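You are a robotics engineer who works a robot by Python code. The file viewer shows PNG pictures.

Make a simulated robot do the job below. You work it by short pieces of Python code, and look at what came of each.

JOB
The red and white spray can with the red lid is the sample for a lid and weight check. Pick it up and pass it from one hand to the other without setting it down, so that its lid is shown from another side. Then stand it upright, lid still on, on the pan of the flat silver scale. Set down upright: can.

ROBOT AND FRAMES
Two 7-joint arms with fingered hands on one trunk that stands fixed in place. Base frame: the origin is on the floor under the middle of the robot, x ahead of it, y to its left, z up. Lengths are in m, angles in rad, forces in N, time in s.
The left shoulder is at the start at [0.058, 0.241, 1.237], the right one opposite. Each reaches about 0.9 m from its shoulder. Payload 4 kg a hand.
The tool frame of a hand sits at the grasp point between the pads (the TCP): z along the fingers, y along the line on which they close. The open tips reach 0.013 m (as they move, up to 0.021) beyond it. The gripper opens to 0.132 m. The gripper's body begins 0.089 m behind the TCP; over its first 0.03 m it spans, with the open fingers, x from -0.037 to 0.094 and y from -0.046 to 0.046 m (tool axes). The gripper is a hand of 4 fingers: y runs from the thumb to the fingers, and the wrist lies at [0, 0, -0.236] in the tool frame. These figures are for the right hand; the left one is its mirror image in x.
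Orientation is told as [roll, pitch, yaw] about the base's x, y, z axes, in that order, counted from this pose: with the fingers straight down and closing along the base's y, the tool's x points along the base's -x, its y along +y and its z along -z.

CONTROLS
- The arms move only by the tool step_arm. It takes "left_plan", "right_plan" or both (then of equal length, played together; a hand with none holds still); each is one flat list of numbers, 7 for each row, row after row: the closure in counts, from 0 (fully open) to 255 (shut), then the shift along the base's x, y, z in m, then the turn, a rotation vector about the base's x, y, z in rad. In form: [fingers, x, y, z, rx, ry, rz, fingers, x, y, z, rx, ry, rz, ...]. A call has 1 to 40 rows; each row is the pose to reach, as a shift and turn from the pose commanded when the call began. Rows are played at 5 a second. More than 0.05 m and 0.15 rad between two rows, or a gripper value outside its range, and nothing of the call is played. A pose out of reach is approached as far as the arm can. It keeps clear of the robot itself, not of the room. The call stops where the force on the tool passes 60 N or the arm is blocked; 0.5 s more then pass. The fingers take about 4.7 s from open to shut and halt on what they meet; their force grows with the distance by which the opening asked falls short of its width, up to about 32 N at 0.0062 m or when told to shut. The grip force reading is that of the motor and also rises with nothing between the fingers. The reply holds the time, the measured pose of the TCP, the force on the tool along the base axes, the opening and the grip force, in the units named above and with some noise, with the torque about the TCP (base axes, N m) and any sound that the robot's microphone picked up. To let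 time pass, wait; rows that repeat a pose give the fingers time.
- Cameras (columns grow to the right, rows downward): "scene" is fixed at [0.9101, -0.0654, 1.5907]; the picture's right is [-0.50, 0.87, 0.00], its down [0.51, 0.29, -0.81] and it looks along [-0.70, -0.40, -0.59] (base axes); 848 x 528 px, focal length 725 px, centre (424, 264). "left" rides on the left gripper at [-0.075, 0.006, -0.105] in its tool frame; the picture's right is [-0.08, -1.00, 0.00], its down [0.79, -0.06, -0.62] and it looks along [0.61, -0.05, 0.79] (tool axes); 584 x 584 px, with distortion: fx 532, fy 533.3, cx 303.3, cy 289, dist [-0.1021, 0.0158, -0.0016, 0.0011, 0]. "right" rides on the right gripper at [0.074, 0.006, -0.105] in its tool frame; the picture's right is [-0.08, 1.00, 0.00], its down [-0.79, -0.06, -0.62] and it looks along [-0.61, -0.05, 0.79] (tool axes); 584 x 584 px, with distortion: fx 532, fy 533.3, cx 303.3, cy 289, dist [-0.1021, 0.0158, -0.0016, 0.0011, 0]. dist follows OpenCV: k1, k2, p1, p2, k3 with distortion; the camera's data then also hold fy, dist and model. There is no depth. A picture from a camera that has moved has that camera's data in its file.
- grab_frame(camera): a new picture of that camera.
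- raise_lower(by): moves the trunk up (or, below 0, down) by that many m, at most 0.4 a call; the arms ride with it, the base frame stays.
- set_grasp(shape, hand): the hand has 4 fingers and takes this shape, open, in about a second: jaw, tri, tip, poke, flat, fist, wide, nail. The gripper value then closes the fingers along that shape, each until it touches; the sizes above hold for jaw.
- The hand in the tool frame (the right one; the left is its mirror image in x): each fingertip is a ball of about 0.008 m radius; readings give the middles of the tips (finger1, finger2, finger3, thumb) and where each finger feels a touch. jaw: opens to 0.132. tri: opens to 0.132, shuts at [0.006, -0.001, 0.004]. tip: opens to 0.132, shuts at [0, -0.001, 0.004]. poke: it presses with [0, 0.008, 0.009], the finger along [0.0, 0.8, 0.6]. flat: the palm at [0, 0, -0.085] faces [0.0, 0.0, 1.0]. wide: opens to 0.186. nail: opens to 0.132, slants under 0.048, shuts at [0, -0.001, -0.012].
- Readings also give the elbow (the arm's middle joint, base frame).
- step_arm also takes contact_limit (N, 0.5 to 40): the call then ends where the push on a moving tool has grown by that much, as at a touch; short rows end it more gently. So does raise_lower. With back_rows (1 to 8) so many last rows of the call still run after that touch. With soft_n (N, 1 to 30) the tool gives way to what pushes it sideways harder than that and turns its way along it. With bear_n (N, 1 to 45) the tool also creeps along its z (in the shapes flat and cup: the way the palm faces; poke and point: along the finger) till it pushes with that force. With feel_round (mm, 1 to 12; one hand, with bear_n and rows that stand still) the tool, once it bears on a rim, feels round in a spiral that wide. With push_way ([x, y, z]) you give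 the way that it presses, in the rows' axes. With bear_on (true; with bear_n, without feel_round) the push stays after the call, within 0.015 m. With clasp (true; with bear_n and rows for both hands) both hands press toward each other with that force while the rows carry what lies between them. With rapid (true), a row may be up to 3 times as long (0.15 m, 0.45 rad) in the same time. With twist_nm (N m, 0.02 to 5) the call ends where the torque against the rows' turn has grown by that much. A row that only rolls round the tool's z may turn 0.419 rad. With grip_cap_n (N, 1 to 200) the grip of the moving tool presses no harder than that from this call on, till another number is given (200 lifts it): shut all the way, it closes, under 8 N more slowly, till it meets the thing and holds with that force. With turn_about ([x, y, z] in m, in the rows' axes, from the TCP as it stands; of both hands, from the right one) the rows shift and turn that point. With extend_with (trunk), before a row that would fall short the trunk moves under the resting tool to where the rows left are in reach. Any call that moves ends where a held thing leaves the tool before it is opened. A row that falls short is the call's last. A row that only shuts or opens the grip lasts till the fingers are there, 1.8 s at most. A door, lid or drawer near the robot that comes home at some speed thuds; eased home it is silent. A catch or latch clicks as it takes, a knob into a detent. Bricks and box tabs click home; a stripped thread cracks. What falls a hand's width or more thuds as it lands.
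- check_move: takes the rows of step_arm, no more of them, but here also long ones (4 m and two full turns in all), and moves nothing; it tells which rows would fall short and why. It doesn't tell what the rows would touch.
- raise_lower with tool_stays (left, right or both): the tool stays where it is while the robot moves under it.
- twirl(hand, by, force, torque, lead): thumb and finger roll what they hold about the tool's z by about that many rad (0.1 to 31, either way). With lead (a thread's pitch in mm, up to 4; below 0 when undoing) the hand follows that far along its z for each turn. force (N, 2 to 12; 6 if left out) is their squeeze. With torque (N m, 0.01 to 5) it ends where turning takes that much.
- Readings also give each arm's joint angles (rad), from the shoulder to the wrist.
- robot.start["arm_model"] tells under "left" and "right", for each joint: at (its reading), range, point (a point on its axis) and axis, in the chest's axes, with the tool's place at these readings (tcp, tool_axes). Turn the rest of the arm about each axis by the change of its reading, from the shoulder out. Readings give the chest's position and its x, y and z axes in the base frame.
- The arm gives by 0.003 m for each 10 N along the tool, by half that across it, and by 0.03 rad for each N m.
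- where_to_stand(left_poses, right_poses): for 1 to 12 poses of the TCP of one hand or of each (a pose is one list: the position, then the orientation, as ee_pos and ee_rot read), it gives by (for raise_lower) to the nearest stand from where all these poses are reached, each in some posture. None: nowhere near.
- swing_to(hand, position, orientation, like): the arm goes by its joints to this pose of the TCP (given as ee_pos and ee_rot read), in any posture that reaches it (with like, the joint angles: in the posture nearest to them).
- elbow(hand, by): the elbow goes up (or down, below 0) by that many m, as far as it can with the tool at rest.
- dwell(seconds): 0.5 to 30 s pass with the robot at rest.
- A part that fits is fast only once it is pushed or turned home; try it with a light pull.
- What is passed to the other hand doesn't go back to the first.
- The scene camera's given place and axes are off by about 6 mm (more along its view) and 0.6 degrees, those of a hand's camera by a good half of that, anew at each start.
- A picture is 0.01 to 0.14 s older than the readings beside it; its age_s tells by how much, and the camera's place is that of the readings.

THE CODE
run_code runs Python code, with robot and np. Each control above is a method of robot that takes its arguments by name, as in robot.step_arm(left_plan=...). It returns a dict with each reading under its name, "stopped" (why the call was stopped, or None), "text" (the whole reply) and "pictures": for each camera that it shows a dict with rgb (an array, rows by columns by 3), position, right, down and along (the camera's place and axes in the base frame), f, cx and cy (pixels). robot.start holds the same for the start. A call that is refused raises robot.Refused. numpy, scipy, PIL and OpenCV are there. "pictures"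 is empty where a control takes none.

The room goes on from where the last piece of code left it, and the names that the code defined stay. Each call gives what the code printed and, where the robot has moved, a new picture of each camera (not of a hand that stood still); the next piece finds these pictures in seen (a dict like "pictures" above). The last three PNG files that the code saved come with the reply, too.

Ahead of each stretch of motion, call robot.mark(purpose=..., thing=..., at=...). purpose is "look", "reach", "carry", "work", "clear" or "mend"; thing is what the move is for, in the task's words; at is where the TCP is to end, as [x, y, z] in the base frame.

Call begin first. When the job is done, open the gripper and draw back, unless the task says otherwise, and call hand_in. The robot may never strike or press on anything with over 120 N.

Request:
begin()

```text
The code runs in /workdir/runs/start0.
t: 0.0
left_ee_pos: [0.4588, -0.0442, 1.1846]
left_ee_rot: [-0.001, 0.001, 0.001]
left_force: [-0.3, 0.5, 0.3]
left_ft_torque: [-0.03, -0.04, 0.03]
left_grip_width: 0.132
left_grip_force: 0.0
left_shape: jaw
left_fingertips: [[-0.0238, 0.0742, 0.0046], [-0.0007, 0.074, 0.005], [0.0233, 0.0738, 0.0049], [-0.0002, -0.0758, 0.0035]]
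left_joint angles: [2.307, 0.089, 1.218, 1.497, 2.302, 1.408, -0.353]
left_elbow: [0.3237, 0.2435, 1.454]
right_ee_pos: [0.4273, -0.4722, 1.1339]
right_ee_rot: [0.0, 0.0, 0.001]
right_force: [0.0, 0.1, 0.0]
right_ft_torque: [0.01, -0.01, -0.02]
right_grip_width: 0.1315
right_grip_force: 0.1
right_shape: jaw
right_fingertips: [[0.0224, 0.0742, 0.0049], [-0.0004, 0.0738, 0.0054], [-0.0228, 0.0745, 0.0064], [-0.0003, -0.075, 0.0037]]
right_joint angles: [2.513, -0.136, -0.918, 1.812, -2.47, 1.087, 0.452]
right_elbow: [0.2828, -0.2171, 1.4978]
trunk travel left (down, up): [-0.249, 0.102]
chest position: [0.0383, 0.0005, 1.2371]
chest axes: [[0.9995, 0.0004, -0.0315], [-0.0004, 1.0, 0.0], [0.0315, 0.0, 0.9995]]
at 0 s; pictures: scene, right, left
```

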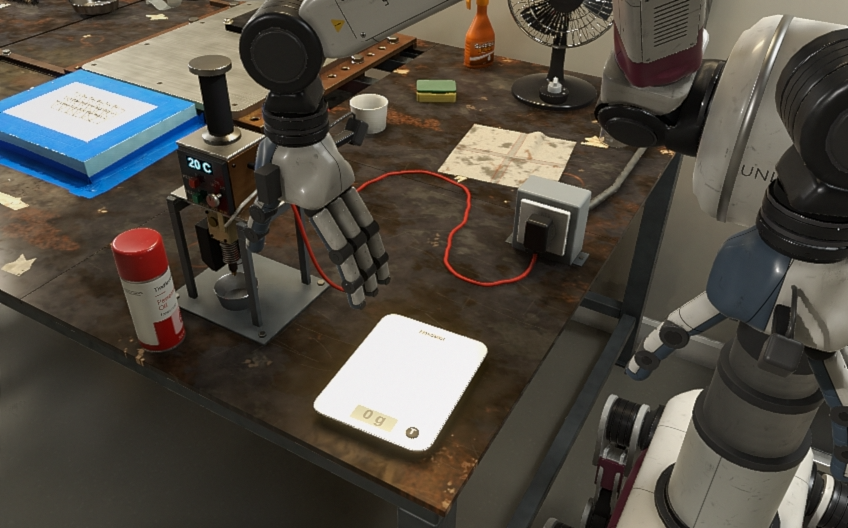

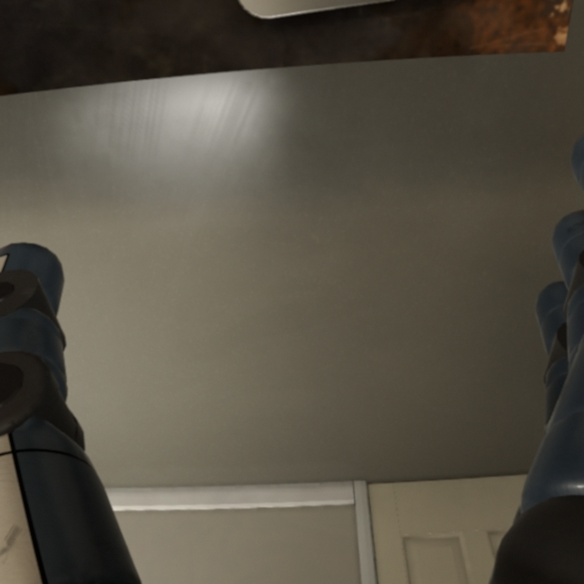

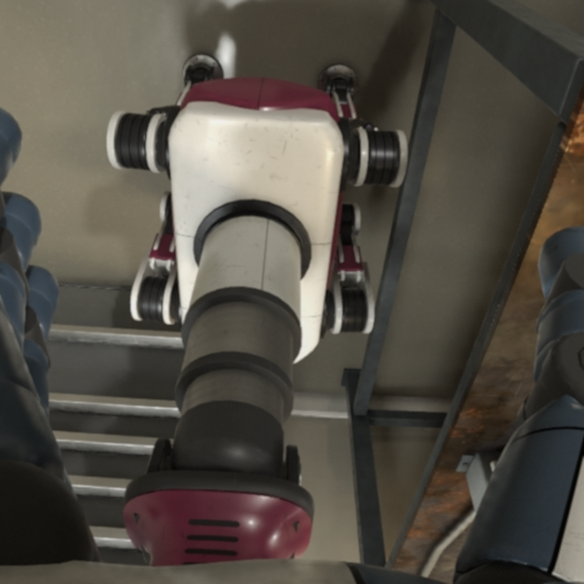

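```python
import numpy as np, json
from PIL import Image
s=robot.start
print(s.keys())
for k,v in s.items():
    if k not in('pictures','text'): print(k,v)
for c,p in s['pictures'].items():
    print(c,{k:v for k,v in p.items() if k!='rgb'})
im=Image.fromarray(s['pictures']['scene']['rgb'])
im.resize((1696,1056),Image.LANCZOS).save('scene2.png')
im.crop((80,200,280,380)).resize((1200,1080),Image.LANCZOS).save('can.png')
im.crop((290,290,520,480)).resize((1150,950),Image.LANCZOS).save('scale.png')
```

```text
dict_keys(['stopped', 'text', 't', 'left_ee_pos', 'left_ee_rot', 'left_force', 'left_ft_torque', 'left_grip_width', 'left_grip_force', 'left_shape', 'left_fingertips', 'left_joint angles', 'left_elbow', 'right_ee_pos', 'right_ee_rot', 'right_force', 'right_ft_torque', 'right_grip_width', 'right_grip_force', 'right_shape', 'right_fingertips', 'right_joint angles', 'right_elbow', 'trunk travel left (down, up)', 'chest position', 'chest axes', 'pictures', 'arm_model'])
stopped None
t 0.0
left_ee_pos [0.4588, -0.0442, 1.1846]
left_ee_rot [-0.001, 0.001, 0.001]
left_force [-0.3, 0.5, 0.3]
left_ft_torque [-0.03, -0.04, 0.03]
left_grip_width 0.132
left_grip_force 0.0
left_shape jaw
left_fingertips [[-0.0238, 0.0742, 0.0046], [-0.0007, 0.074, 0.005], [0.0233, 0.0738, 0.0049], [-0.0002, -0.0758, 0.0035]]
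left_joint angles [2.307, 0.089, 1.218, 1.497, 2.302, 1.408, -0.353]
left_elbow [0.3237, 0.2435, 1.454]
right_ee_pos [0.4273, -0.4722, 1.1339]
right_ee_rot [0.0, 0.0, 0.001]
right_force [0.0, 0.1, 0.0]
right_ft_torque [0.01, -0.01, -0.02]
right_grip_width 0.1315
right_grip_force 0.1
right_shape jaw
right_fingertips [[0.0224, 0.0742, 0.0049], [-0.0004, 0.0738, 0.0054], [-0.0228, 0.0745, 0.0064], [-0.0003, -0.075, 0.0037]]
right_joint angles [2.513, -0.136, -0.918, 1.812, -2.47, 1.087, 0.452]
right_elbow [0.2828, -0.2171, 1.4978]
trunk travel left (down, up) [-0.249, 0.102]
chest position [0.0383, 0.0005, 1.2371]
chest axes [[0.9995, 0.0004, -0.0315], [-0.0004, 1.0, 0.0], [0.0315, 0.0, 0.9995]]
arm_model {'left': {'at': [2.30733, 0.08901, 1.21841, 1.49714, 2.30174, 1.40918, -0.35273], 'range': [[-1.15192, 2.96706], [-0.40143, 2.56563], [-2.56563, 2.56563], [0.03491, 2.51327], [-2.86234, 2.86234], [-2.00713, 2.00713], [-3.00197, 3.00197]], 'point': [[0.02, 0.1702, 0.0], [0.02, 0.2412, 0.0], [0.096, 0.2503, 0.0689], [0.2822, 0.2432, 0.2236], [0.3391, 0.1541, 0.2291], [0.4138, -0.0453, 0.1968], [0.4156, -0.0453, 0.1418]], 'axis': [[0.0, -1.0, 0.0], [-0.6717, 0.0, 0.7408], [-0.7379, -0.0888, -0.6691], [0.6078, 0.3437, -0.7159], [-0.347, 0.9258, 0.1499], [0.9375, 0.3466, 0.0298], [-0.0318, 0.0001, 0.9995]], 'slides': [False, False, False, False, False, False, False], 'tcp': [0.4214, -0.0453, -0.0394], 'tool_axes': [[-0.9995, -0.0012, -0.0318], [-0.0012, 1.0, -0.0002], [0.0318, -0.0001, -0.9995]]}, 'right': {'at': [2.51362, -0.13631, -0.91717, 1.8113, -2.46912, 1.08664, 0.45187], 'range': [[-1.15192, 2.96706], [-0.40143, 2.56563], [-2.56563, 2.56563], [0.03491, 2.51327], [-2.86234, 2.86234], [-2.00713, 2.00713], [-3.00197, 3.00197]], 'point': [[0.02, -0.1702, 0.0], [0.02, -0.2412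, 0.0], [0.0799, -0.2272, 0.0825], [0.2367, -0.2185, 0.2669], [0.2985, -0.3009, 0.2427], [0.3849, -0.4724, 0.1451], [0.3866, -0.4725, 0.0901]], 'axis': [[0.0, -1.0, 0.0], [0.8092, 0.0, -0.5875], [0.5821, 0.1359, 0.8017], [0.5939, 0.6024, -0.5333], [0.4008, -0.7962, -0.4532], [0.8992, 0.4367, 0.0279], [0.031, -0.0001, -0.9995]], 'slides': [False, False, False, False, False, False, False], 'tcp': [0.3922, -0.4725, -0.0911], 'tool_axes': [[-0.9995, -0.0001, -0.031], [-0.0001, 1.0, -0.0001], [0.031, -0.0001, -0.9995]]}}
scene {'position': array([ 0.9101, -0.0654,  1.5907]), 'right': array([-0.4984,  0.8669,  0.    ]), 'down': array([ 0.5075,  0.2918, -0.8107]), 'along': array([-0.7029, -0.4041, -0.5854]), 'f': 725.3, 'cx': 424.0, 'cy': 264.0, 'age_s': 0.106}
right {'position': array([ 0.3533, -0.4671,  1.2413]), 'right': array([ 0.0767,  0.997 , -0.0012]), 'down': array([ 0.7855, -0.0597,  0.616 ]), 'along': array([ 0.614 , -0.0482, -0.7878]), 'f': 532.0, 'cx': 303.3, 'cy': 289.0, 'fy': 533.3, 'dist': array([-0.1021,  0.0158, -0.0016,  0.0011,  0.    ]), 'model': 'radial', 'age_s': 0.091}
left {'position': array([ 0.5334, -0.0393,  1.2889]), 'right': array([ 0.0791, -0.9969,  0.0011]), 'down': array([-0.7856, -0.0617,  0.6156]), 'along': array([-0.6136, -0.0495, -0.7881]), 'f': 532.0, 'cx': 303.3, 'cy': 289.0, 'fy': 533.3, 'dist': array([-0.1021,  0.0158, -0.0016,  0.0011,  0.    ]), 'model': 'radial', 'age_s': 0.104}
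at 0 s; pictures: scene2.png, can.png, scale.png
```

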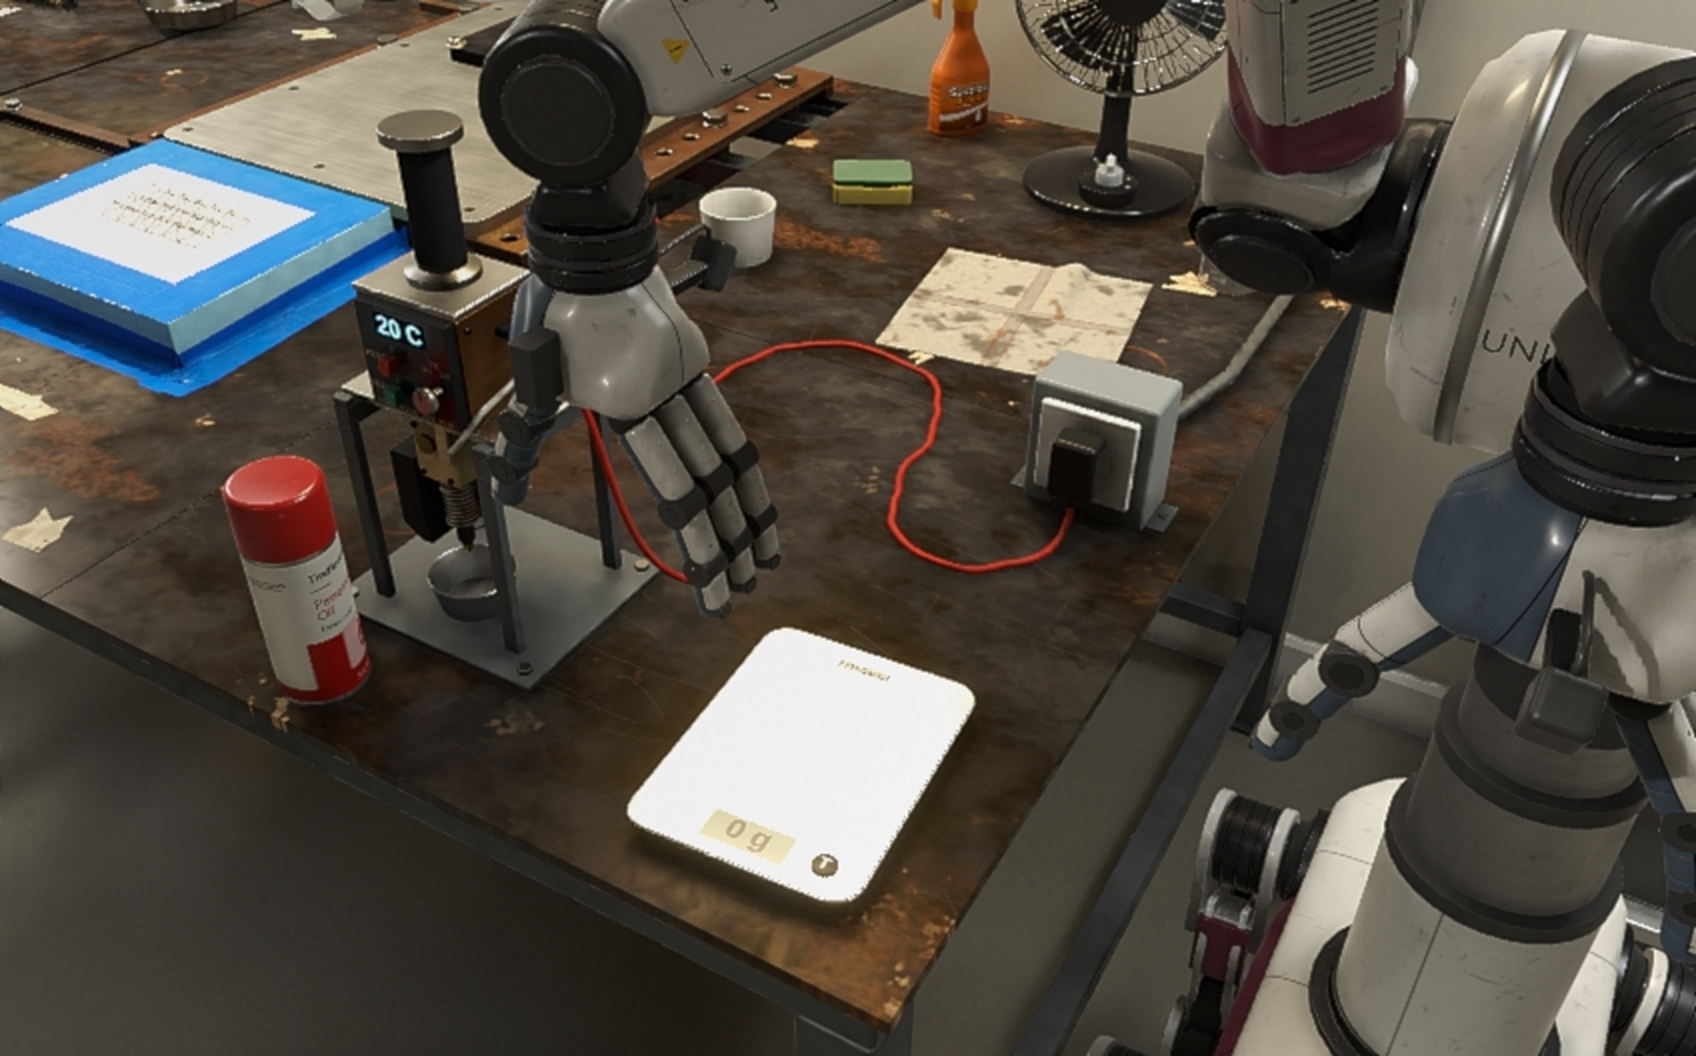

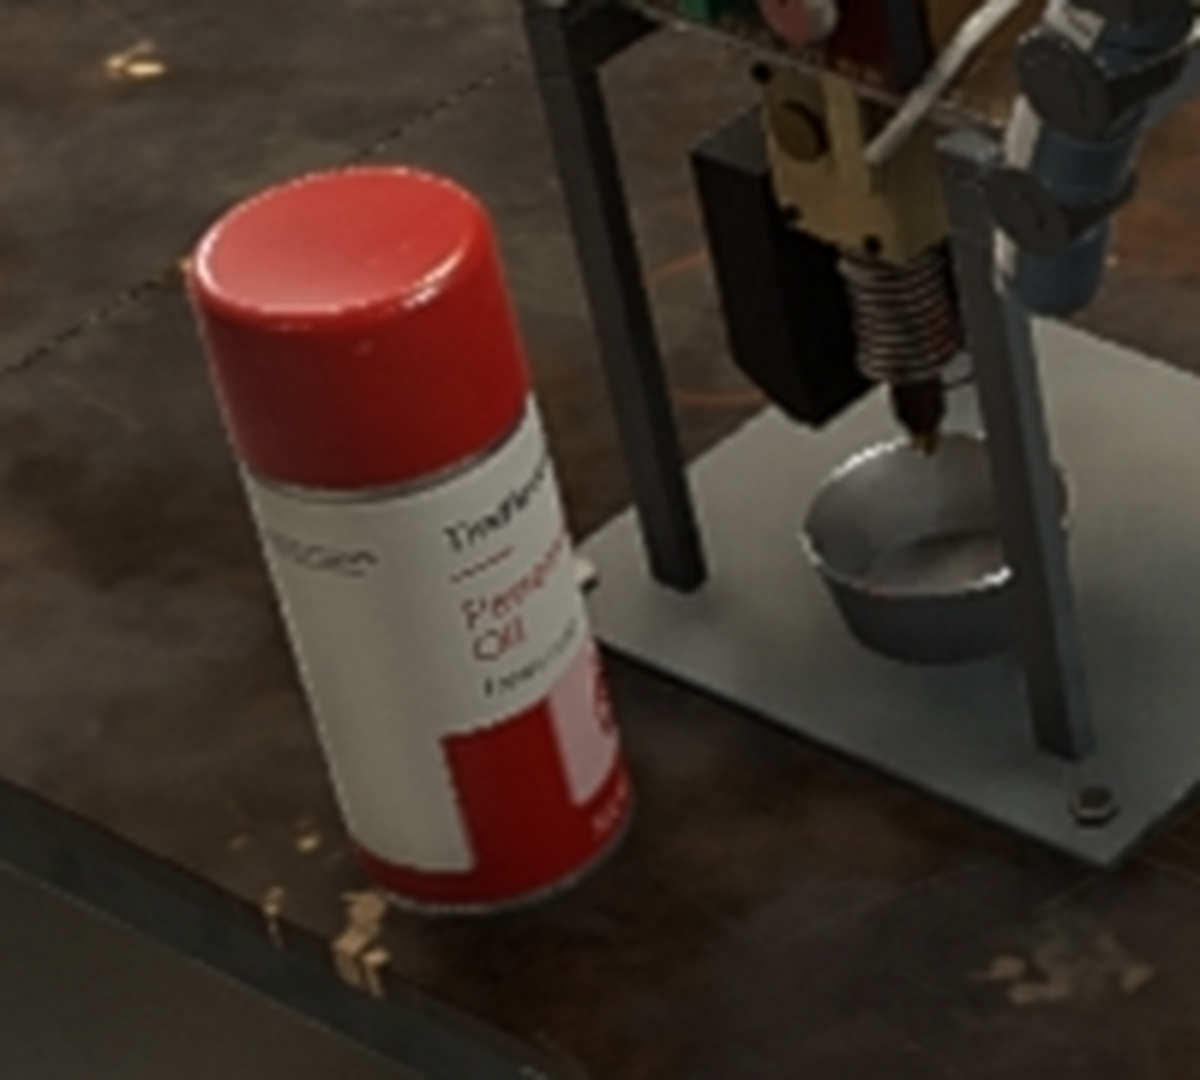

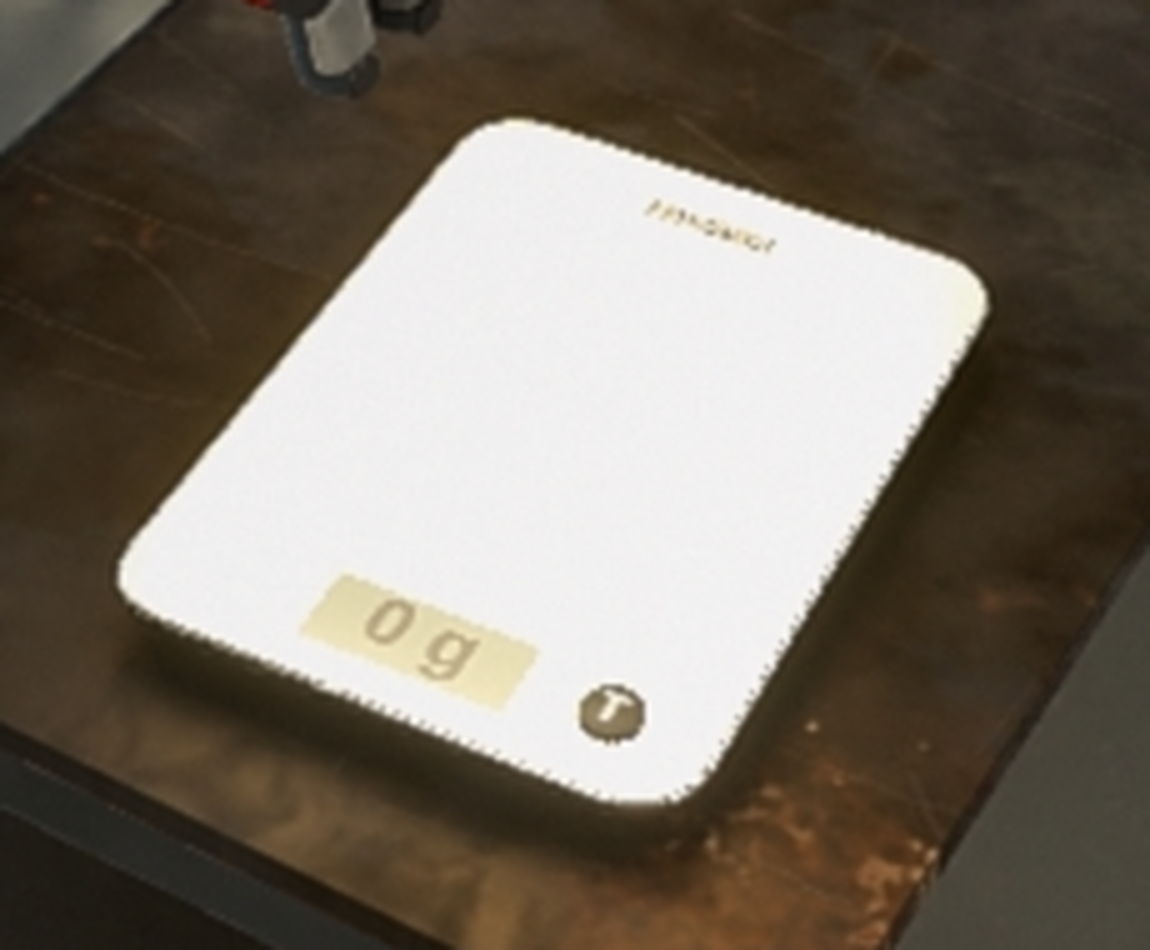

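```python
import cv2
from scipy.spatial.transform import Rotation as Rot
def ray(p,u,v):
    if 'dist' in p:
        K=np.array([[p['f'],0,p['cx']],[0,p['fy'],p['cy']],[0,0,1]])
        x,y=cv2.undistortPoints(np.array([[[u,v]]],float),K,np.array(p['dist']))[0,0]
    else:
        x,y=(u-p['cx'])/p['f'],(v-p['cy'])/p['f']
    d=x*np.array(p['right'])+y*np.array(p['down'])+np.array(p['along'])
    return np.array(p['position']),d/np.linalg.norm(d)
def onz(p,u,v,z):
    o,d=ray(p,u,v); return o+d*(z-o[2])/d[2]
def proj(p,P):
    P=np.atleast_2d(P)-np.array(p['position'])
    c=np.stack([P@p['right'],P@p['down'],P@p['along']],1)
    if 'dist' in p:
        K=np.array([[p['f'],0,p['cx']],[0,p['fy'],p['cy']],[0,0,1]])
        return cv2.projectPoints(c,np.zeros(3),np.zeros(3),K,np.array(p['dist']))[0][:,0]
    return np.stack([p['cx']+p['f']*c[:,0]/c[:,2],p['cy']+p['f']*c[:,1]/c[:,2]],1)
def tri(rs):
    A=np.zeros((3,3));b=np.zeros(3)
    for o,d in rs:
        M=np.eye(3)-np.outer(d,d);A+=M;b+=M@o
    P=np.linalg.solve(A,b)
    return P,[np.linalg.norm(np.cross(P-o,d)) for o,d in rs]
np.set_printoptions(precision=4,suppress=True,linewidth=150)
S0,R0,L0=[s['pictures'][c] for c in('scene','right','left')]
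def crop(p,box,k,name,gamma=1.0):
    a=(255*(p['rgb']/255.)**gamma).astype(np.uint8)
    Image.fromarray(a).crop(box).resize(((box[2]-box[0])*k,(box[3]-box[1])*k),Image.BICUBIC).save(name)
crop(R0,(0,0,584,130),3,'r.png',0.6)
crop(L0,(400,0,584,584),2,'l.png',0.6)
crop(S0,(480,140,700,340),5,'s.png',0.6)
for z in (0.7,0.75,0.8,0.85,0.9):
    print(z,'scene edge',onz(S0,0,290,z),onz(S0,446,516,z),onz(S0,675,155,z),'right edge',onz(R0,0,96,z),onz(R0,560,52,z),'left edge',onz(L0,575,125,z),onz(L0,400,555,z))
```

```text
0.7 scene edge [ 0.3399 -1.3706  0.7   ] [ 0.3536 -0.3494  0.7   ] [-0.9184 -0.3497  0.7   ] right edge [ 0.4967 -0.7974  0.7   ] [ 0.499  -0.2246  0.7   ] left edge [ 0.3405 -0.3728  0.7   ] [-0.7214 -0.3742  0.7   ]
0.75 scene edge [ 0.3719 -1.2973  0.75  ] [ 0.3849 -0.3334  0.75  ] [-0.8158 -0.3337  0.75  ] right edge [ 0.4834 -0.7669  0.75  ] [ 0.4855 -0.247   0.75  ] left edge [ 0.3568 -0.3444  0.75  ] [-0.6148 -0.3458  0.75  ]
0.8 scene edge [ 0.4039 -1.2241  0.8   ] [ 0.4161 -0.3175  0.8   ] [-0.7131 -0.3178  0.8   ] right edge [ 0.4702 -0.7364  0.8   ] [ 0.4721 -0.2694  0.8   ] left edge [ 0.3732 -0.3161  0.8   ] [-0.5083 -0.3174  0.8   ]
0.85 scene edge [ 0.4359 -1.1508  0.85  ] [ 0.4474 -0.3015  0.85  ] [-0.6105 -0.3018  0.85  ] right edge [ 0.4569 -0.7059  0.85  ] [ 0.4586 -0.2918  0.85  ] left edge [ 0.3896 -0.2878  0.85  ] [-0.4018 -0.2889  0.85  ]
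0.9 scene edge [ 0.4679 -1.0775  0.9   ] [ 0.4786 -0.2856  0.9   ] [-0.5078 -0.2858  0.9   ] right edge [ 0.4437 -0.6754  0.9   ] [ 0.4452 -0.3142  0.9   ] left edge [ 0.406  -0.2595  0.9   ] [-0.2952 -0.2605  0.9   ]
at 0 s; pictures: r.png, l.png, s.png
```

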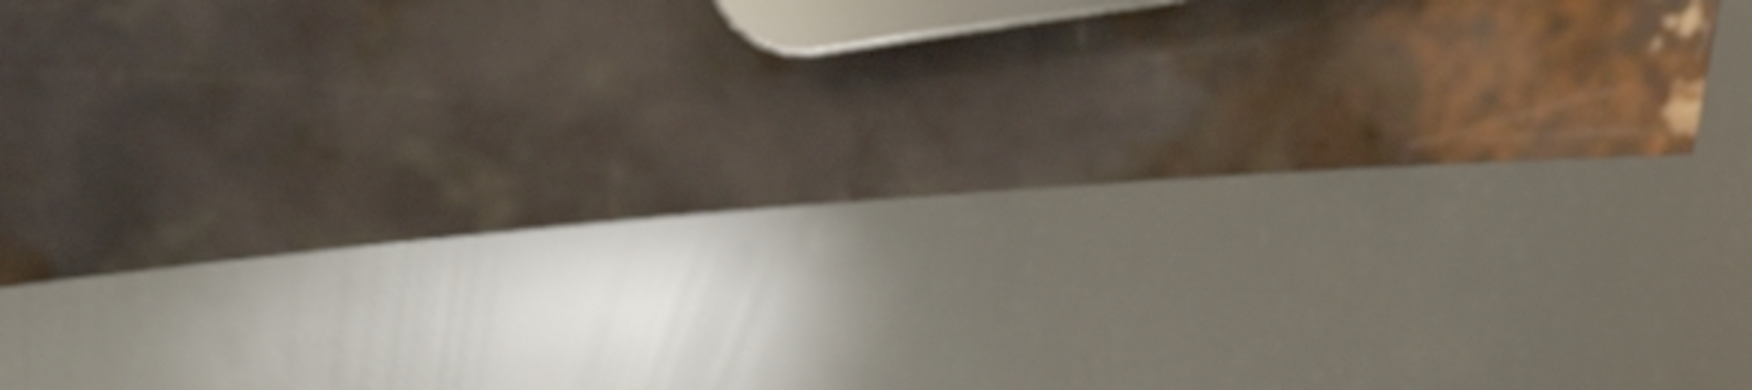

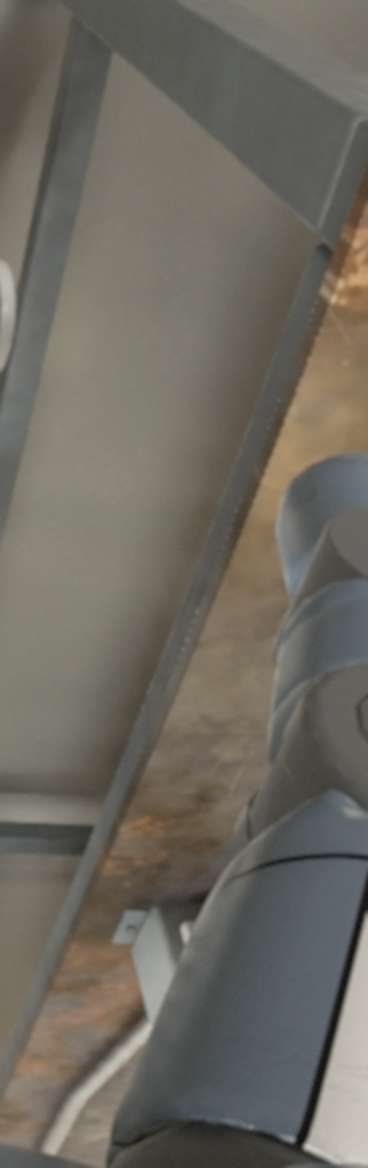

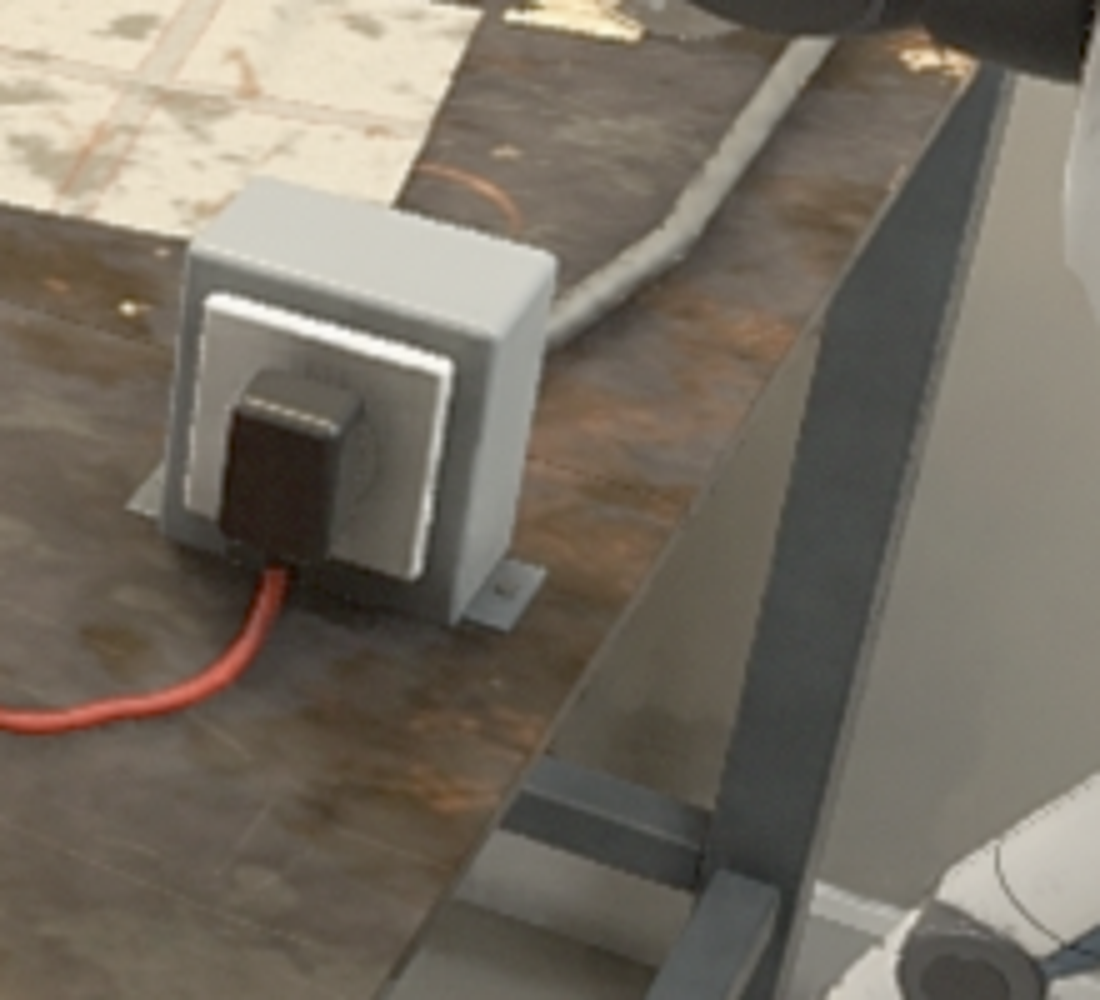

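```python
crop(S0,(400,440,500,528),10,'s.png',0.6)
print('corner',tri([ray(S0,445,514),ray(R0,564.5,51)]))
print('screw',tri([ray(S0,480+505/5,140+590/5),ray(L0,400+130/2,927/2)]))
print('scale corner',tri([ray(S0,314.5,406),ray(R0,255,16)]))
for z in (0.85,0.86,0.87):
    print(z,'can base',onz(S0,80+493/6,200+815/6,z))
    print(' press plate',[onz(S0,*q,z+.004) for q in [(264.5,344),(172,299),(330,283),(251,252)]])
    print(' scale',[onz(S0,*q,z+.02) for q in [(311,408),(389,311),(490,345),(425,454)]])
crop(S0,(100,215,200,365),8,'can.png',0.8)
```

```text
corner (array([ 0.4546, -0.2974,  0.8664]), [np.float64(0.0016301755629743332), np.float64(0.0016301755629742358)])
screw (array([-0.2086, -0.3675,  0.7892]), [np.float64(0.005876569609649356), np.float64(0.00587656960964937)])
scale corner (array([ 0.4161, -0.5055,  0.8978]), [np.float64(0.005112504827584072), np.float64(0.00511250482758398)])
0.85 can base [ 0.3841 -0.8311  0.85  ]
 press plate [array([ 0.3235, -0.6795,  0.854 ]), array([ 0.3141, -0.8808,  0.854 ]), array([ 0.1511, -0.6833,  0.854 ]), array([ 0.1471, -0.8584,  0.854 ])]
 scale [array([ 0.4036, -0.5301,  0.87  ]), array([ 0.1803, -0.5478,  0.87  ]), array([ 0.1727, -0.3774,  0.87  ]), array([ 0.3946, -0.3603,  0.87  ])]
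0.86 can base [ 0.3912 -0.8208  0.86  ]
 press plate [array([ 0.3315, -0.6712,  0.864 ]), array([ 0.3222, -0.8697,  0.864 ]), array([ 0.1614, -0.6749,  0.864 ]), array([ 0.1574, -0.8476,  0.864 ])]
 scale [array([ 0.4107, -0.5236,  0.88  ]), array([ 0.1905, -0.5411,  0.88  ]), array([ 0.183 , -0.3731,  0.88  ]), array([ 0.4017, -0.3562,  0.88  ])]
0.87 can base [ 0.3983 -0.8104  0.87  ]
 press plate [array([ 0.3394, -0.6629,  0.874 ]), array([ 0.3303, -0.8586,  0.874 ]), array([ 0.1717, -0.6665,  0.874 ]), array([ 0.1678, -0.8369,  0.874 ])]
 scale [array([ 0.4177, -0.5172,  0.89  ]), array([ 0.2006, -0.5344,  0.89  ]), array([ 0.1932, -0.3687,  0.89  ]), array([ 0.4089, -0.3521,  0.89  ])]
at 0 s; pictures: s.png, can.png
```

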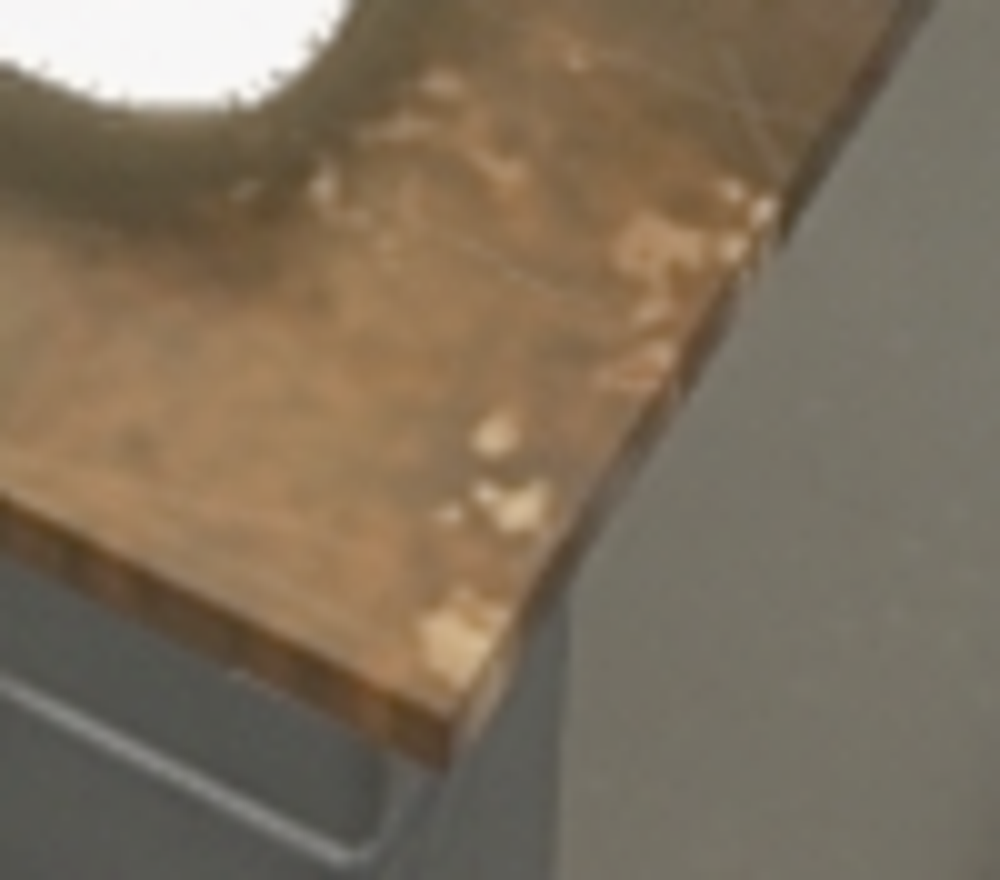

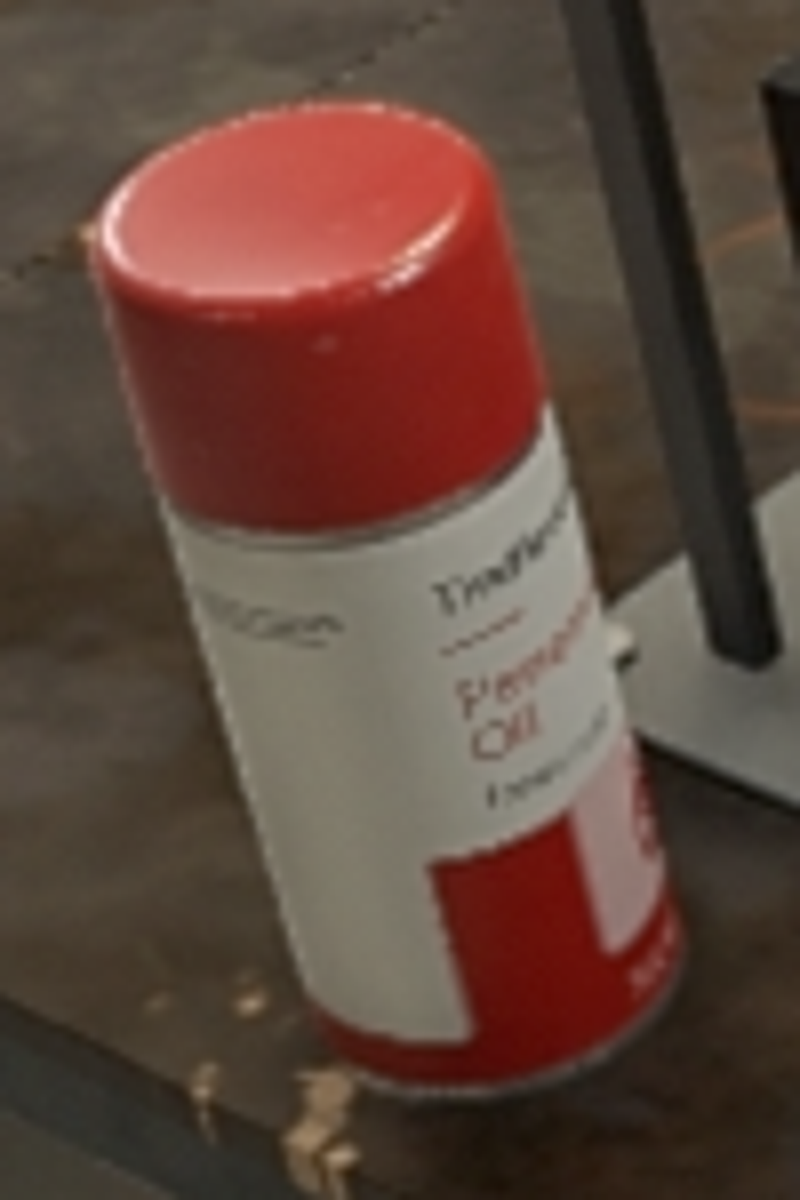

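```python
print('corner',tri([ray(S0,444.9,511.3),ray(R0,564.5,51)]))
print('spot',tri([ray(S0,451.3,491),ray(R0,1687/3,20/3)]))
print('spot',tri([ray(S0,446,504.3),ray(R0,1683/3,118/3)]))
from scipy.optimize import least_squares
ZT=0.868
def c8(x,y): return (100+x/8-.5,215+y/8-.5)
left=[c8(*q) for q in [(108,335),(160,495),(230,755),(300,990)]]
right=[c8(*q) for q in [(507,210),(548,390),(600,595),(680,915)]]
bot=[c8(*q) for q in [(400,1092),(480,1097),(560,1080),(630,1045),(675,995)]]
seam=[c8(*q) for q in [(200,520),(300,535),(400,520),(480,483),(530,440)]]
top=[c8(*q) for q in [(150,160),(230,118),(330,100),(420,110)]]
def circ(x,y,z,r,n=360):
    a=np.linspace(0,2*np.pi,n);return np.stack([x+r*np.cos(a),y+r*np.sin(a),z+0*a],1)
def res(q,zt):
    x,y,r,hs,h=q;o=[]
    for u in left+right:
        O,d=ray(S0,*u);n=np.array([-d[1],d[0]]);n/=np.linalg.norm(n)
        o.append(abs(n@(np.array([x,y])-O[:2]))-r)
    for pts,z,rr in((bot,zt,r),(seam,zt+hs,r),(top,zt+h,r-.002)):
        for u in pts:o.append(np.linalg.norm(onz(S0,*u,z)[:2]-[x,y])-rr)
    return o
for zt in(.86,.868,.875):
    f=least_squares(res,[.39,-.81,.033,.13,.18],args=(zt,));print(zt,f.x,np.abs(f.fun).max())
# press
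def height(p,xy,u,v):
    o,d=ray(p,u,v);t=(np.array(xy)-o[:2])@d[:2]/(d[:2]@d[:2]);return o+t*d
for nm,b,t in[('post1',(193,297),(172,197)),('post2',(257,325),(242,224)),('post3',(306,283),(295,200))]:
    B=onz(S0,*b,ZT+.004);print(nm,B,height(S0,B[:2],*t))
C=onz(S0,238,298,ZT+.004);print('centre',C,'top',height(S0,C[:2],210,64),height(S0,C[:2],221,135))
print('box top',[onz(S0,*q,1.12) for q in[(177,142),(228,162),(264,135)]])
print('plate',[onz(S0,*q,ZT+.004) for q in [(264.5,344),(172,299),(330,283),(251,252)]])
print('scale',[onz(S0,*q,ZT+.02) for q in [(311,408),(389,311),(490,345),(425,454),(374,418),(412,432),(432,335)]])
crop(S0,(140,40,400,360),4,'s.png',0.7)
```

```text
corner (array([ 0.4536, -0.2985,  0.8694]), [np.float64(0.0013026969601812478), np.float64(0.0013026969601811788)])
spot (array([ 0.4252, -0.3053,  0.8694]), [np.float64(0.001372645767712153), np.float64(0.001372645767712073)])
spot (array([ 0.4454, -0.3022,  0.8699]), [np.float64(0.0007527247646231152), np.float64(0.0007527247646232392)])
0.86 [ 0.3923 -0.8186  0.0337  0.1302  0.1766] 0.0012832815322396662
0.868 [ 0.398  -0.8103  0.0333  0.1288  0.1747] 0.0012692562426549828
0.875 [ 0.4029 -0.8031  0.033   0.1275  0.173 ] 0.0012569856451146583
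post1 [ 0.3083 -0.8357  0.872 ] [ 0.3054 -0.8334  1.0553]
post2 [ 0.3103 -0.7023  0.872 ] [ 0.3076 -0.6997  1.0529]
post3 [ 0.1892 -0.7022  0.872 ] [ 0.1902 -0.7034  1.0294]
centre [ 0.2745 -0.7718  0.872 ] top [ 0.2595 -0.7577  1.2523] [ 0.261  -0.7591  1.1526]
box top [array([ 0.2617, -0.8499,  1.12  ]), array([ 0.2714, -0.7438,  1.12  ]), array([ 0.1812, -0.7559,  1.12  ])]
plate [array([ 0.3378, -0.6645,  0.872 ]), array([ 0.3287, -0.8609,  0.872 ]), array([ 0.1696, -0.6682,  0.872 ]), array([ 0.1657, -0.839 ,  0.872 ])]
scale [array([ 0.4163, -0.5185,  0.888 ]), array([ 0.1986, -0.5358,  0.888 ]), array([ 0.1911, -0.3696,  0.888 ]), array([ 0.4075, -0.353 ,  0.888 ]), array([ 0.3899, -0.4382,  0.888 ]), array([ 0.3856, -0.3843,  0.888 ]), array([ 0.2138, -0.4523,  0.888 ])]
at 0 s; pictures: s.png
```

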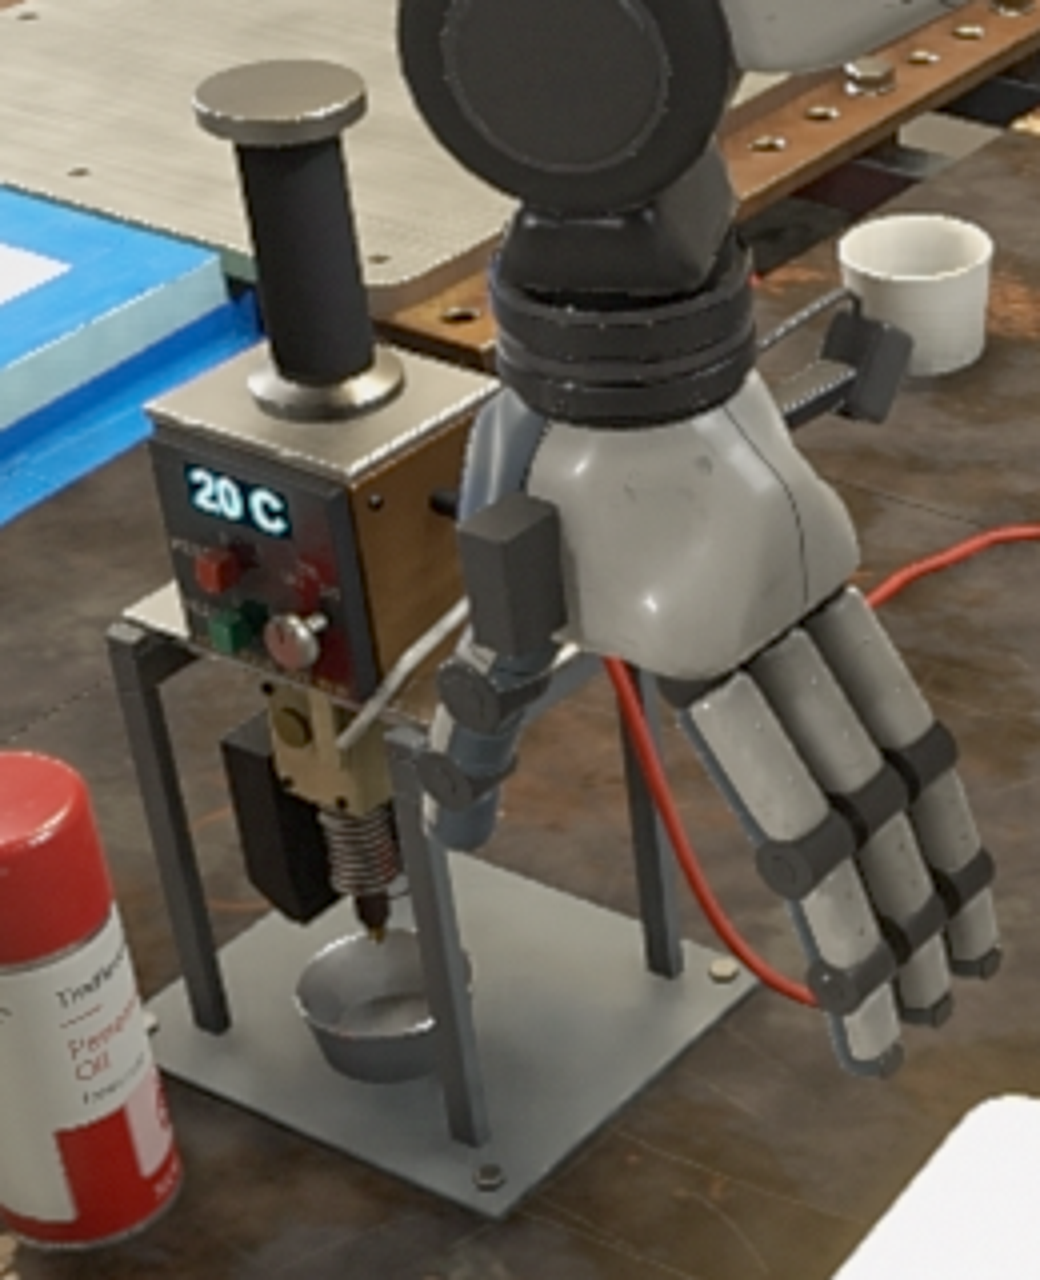

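```python
def onx(p,u,v,x):
    o,d=ray(p,u,v); return o+d*(x-o[0])/d[0]
def c4(x,y): return (140+x/4-.5,40+y/4-.5)
T=np.array(s['right_ee_pos'])
def totool(P): d=P-T; return np.array([-d[0],d[1],-d[2]])
for nm,q,xo in[('f base',(685,692),.03),('f mid',(780,872),.033),('f dist',(825,990),.033),('f tip',(868,1050),.023),('th mid',(465,700),.011),('th dist',(448,780),.011),('th tip',(465,822),0),('box top',(505,520),.03),('box bot',(520,655),.037)]:
    print(nm,totool(onx(S0,*c4(*q),T[0]+xo)))
for xx in (.30,.31,.32):
  print(xx,[onx(S0,*c4(*q),xx) for q in[(148,410),(350,482),(365,695),(190,630),(212,570),(290,645)]])
def Rt(hand,az,tilt):
    az,tilt=np.radians([az,tilt])
    z=np.array([np.cos(az)*np.cos(tilt),np.sin(az)*np.cos(tilt),-np.sin(tilt)])
    up=np.array([np.cos(az)*np.sin(tilt),np.sin(az)*np.sin(tilt),np.cos(tilt)])
    x=up if hand=='right' else -up
    return np.stack([x,np.cross(z,x),z],1)
RD=np.diag([-1.,1,-1])
def rpy(R): return Rot.from_matrix(R@RD.T).as_euler('xyz')
def Rof(e): return Rot.from_euler('xyz',e).as_matrix()@RD
def pose(p,R): return [float(v) for v in list(p)+list(rpy(R))]
for az in(-70,-80,-90,-100,-110):
    for t in(10,20):
        r=robot.where_to_stand(left_poses=[pose([.295,-.445,.94],Rt('left',az,t))]);print('L',az,t,r['text'])
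for az in(-100,-110,-120):
    r=robot.where_to_stand(right_poses=[pose([.398,-.81,.967],Rt('right',az,20))]);print('R',az,r['text'])
```

```text
f base [-0.03    0.0231 -0.0953]
f mid [-0.033   0.0491 -0.0542]
f dist [-0.033   0.0598 -0.0226]
f tip [-0.023   0.0641  0.0015]
th mid [-0.011  -0.0674 -0.0547]
th dist [-0.011  -0.0784 -0.026 ]
th tip [ 0.     -0.0859 -0.0033]
box top [-0.03   -0.0261 -0.1278]
box bot [-0.037  -0.0208 -0.0959]
0.3 [array([ 0.3   , -0.8046,  1.1475]), array([ 0.3   , -0.7147,  1.1437]), array([ 0.3   , -0.7257,  1.0581]), array([ 0.3   , -0.8079,  1.06  ]), array([ 0.3   , -0.7898,  1.0896]), array([ 0.3   , -0.7581,  1.0686])]
0.31 [array([ 0.31  , -0.7925,  1.1548]), array([ 0.31 , -0.704,  1.151]), array([ 0.31  , -0.7149,  1.0668]), array([ 0.31  , -0.7958,  1.0687]), array([ 0.31  , -0.7779,  1.0979]), array([ 0.31  , -0.7468,  1.0772])]
0.32 [array([ 0.32  , -0.7804,  1.1621]), array([ 0.32  , -0.6934,  1.1583]), array([ 0.32  , -0.7041,  1.0756]), array([ 0.32  , -0.7836,  1.0774]), array([ 0.32  , -0.766 ,  1.1061]), array([ 0.32  , -0.7354,  1.0857])]
L -70 10 by: None
L -70 20 by: None
L -80 10 by: None
L -80 20 by: None
L -90 10 by: None
L -90 20 by: None
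L -100 10 by: None
L -100 20 by: None
L -110 10 by: None
L -110 20 by: None
R -100 by: -0.1
R -110 by: -0.1
R -120 by: -0.2
at 0 s; pictures: scene
```

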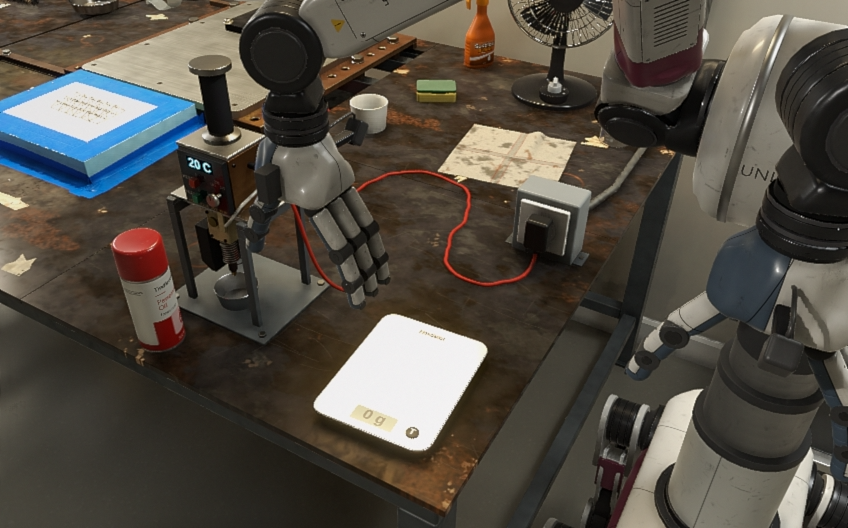

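```python
AM=s['arm_model']
CH0=(np.array(s['chest position']),np.array(s['chest axes']).T)
def fk(hand,q,ch=None,allp=False):
    ch=ch or CH0
    m=AM[hand];R=np.eye(3);t=np.zeros(3);pts=[]
    for i in range(7):
        p=np.array(m['point'][i]);a=np.array(m['axis'][i]);a/=np.linalg.norm(a)
        pts.append(R@p+t)
        Ri=Rot.from_rotvec(a*(q[i]-m['at'][i])).as_matrix()
        t=t+R@(p-Ri@p);R=R@Ri
    P=ch[0]+ch[1]@(R@np.array(m['tcp'])+t);RR=ch[1]@R@np.array(m['tool_axes']).T
    if allp: return P,RR,np.array([ch[0]+ch[1]@p for p in pts])
    return P,RR
for h in('left','right'): print(fk(h,s[h+'_joint angles'],allp=True))
def row(cur,hand,p,R,g=0):
    return [g]+list(np.array(p)-np.array(cur[hand+'_ee_pos']))+list(Rot.from_matrix(R@Rof(cur[hand+'_ee_rot']).T).as_rotvec())
for az,t in[(-90,20),(-70,20),(-80,40)]:
    r=robot.check_move(left_plan=[float(v) for v in row(s,'left',[.45,-.2,1.08],Rt('left',az,t))+row(s,'left',[.295,-.445,.94],Rt('left',az,t))]);print(az,t,r['text'])
for az,t in[(-110,20),(-100,20),(-100,30)]:
    r=robot.check_move(right_plan=[float(v) for v in row(s,'right',[.44,-.68,1.03],Rt('right',az,t))+row(s,'right',[.398,-.80,.965],Rt('right',az,t))]);print(az,t,r['text'])
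```

```text
(array([ 0.4584, -0.0448,  1.1842]), array([[-1.    , -0.0017,  0.0002],
       [-0.0017,  1.    , -0.001 ],
       [-0.0001, -0.0011, -1.    ]]), array([[ 0.0582,  0.1707,  1.2365],
       [ 0.0582,  0.2417,  1.2365],
       [ 0.1363,  0.2508,  1.3029],
       [ 0.3274,  0.2438,  1.4516],
       [ 0.3845,  0.1548,  1.4553],
       [ 0.4583, -0.0446,  1.4206],
       [ 0.4583, -0.0446,  1.3655]]))
(array([ 0.4269, -0.4721,  1.1334]), array([[-1.    ,  0.0004, -0.0023],
       [ 0.0004,  1.    ,  0.    ],
       [ 0.0023,  0.    , -1.    ]]), array([[ 0.0584, -0.1697,  1.2365],
       [ 0.0584, -0.2407,  1.2365],
       [ 0.1209, -0.2267,  1.317 ],
       [ 0.2835, -0.218 ,  1.4963],
       [ 0.3444, -0.3005,  1.4701],
       [ 0.4275, -0.472 ,  1.3697],
       [ 0.4274, -0.4721,  1.3147]]))
-90 20 left hand would fall short: row 2 (row 2: the arm would meet the robot's body; short by 0.053 m and 0.0 rad; no clear posture reaches the last pose from here; with extend_with the robot looks for a place from which the rows are in reach)
left fingertips at the last pose, as now bent (base frame): [[0.368, -0.459, 0.961], [0.368, -0.451, 0.939], [0.368, -0.443, 0.917], [0.218, -0.45, 0.939]]
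-70 20 left hand would fall short: row 2 (row 2: the arm would meet the robot's body; short by 0.08 m and 0.0 rad; no clear posture reaches the last pose from here; with extend_with the robot looks for a place from which the rows are in reach)
left fingertips at the last pose, as now bent (base frame): [[0.368, -0.433, 0.961], [0.365, -0.425, 0.939], [0.363, -0.418, 0.917], [0.224, -0.476, 0.939]]
-80 40 left hand would fall short: row 2 (row 2: the arm would meet the robot's body; short by 0.127 m and 0.0 rad; no clear posture reaches the last pose from here; with extend_with the robot looks for a place from which the rows are in reach)
left fingertips at the last pose, as now bent (base frame): [[0.37, -0.452, 0.955], [0.368, -0.437, 0.938], [0.365, -0.422, 0.92], [0.22, -0.462, 0.938]]
-110 20 every row is in reach
right fingertips at the last pose, as now bent (base frame): [[0.324, -0.787, 0.986], [0.327, -0.779, 0.964], [0.33, -0.772, 0.942], [0.467, -0.829, 0.964]]
-100 20 every row is in reach
right fingertips at the last pose, as now bent (base frame): [[0.323, -0.8, 0.986], [0.324, -0.792, 0.964], [0.326, -0.784, 0.942], [0.471, -0.817, 0.964]]
-100 30 every row is in reach
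right fingertips at the last pose, as now bent (base frame): [[0.322, -0.803, 0.983], [0.324, -0.792, 0.963], [0.326, -0.78, 0.943], [0.471, -0.817, 0.964]]
at 0 s; pictures: scene
```

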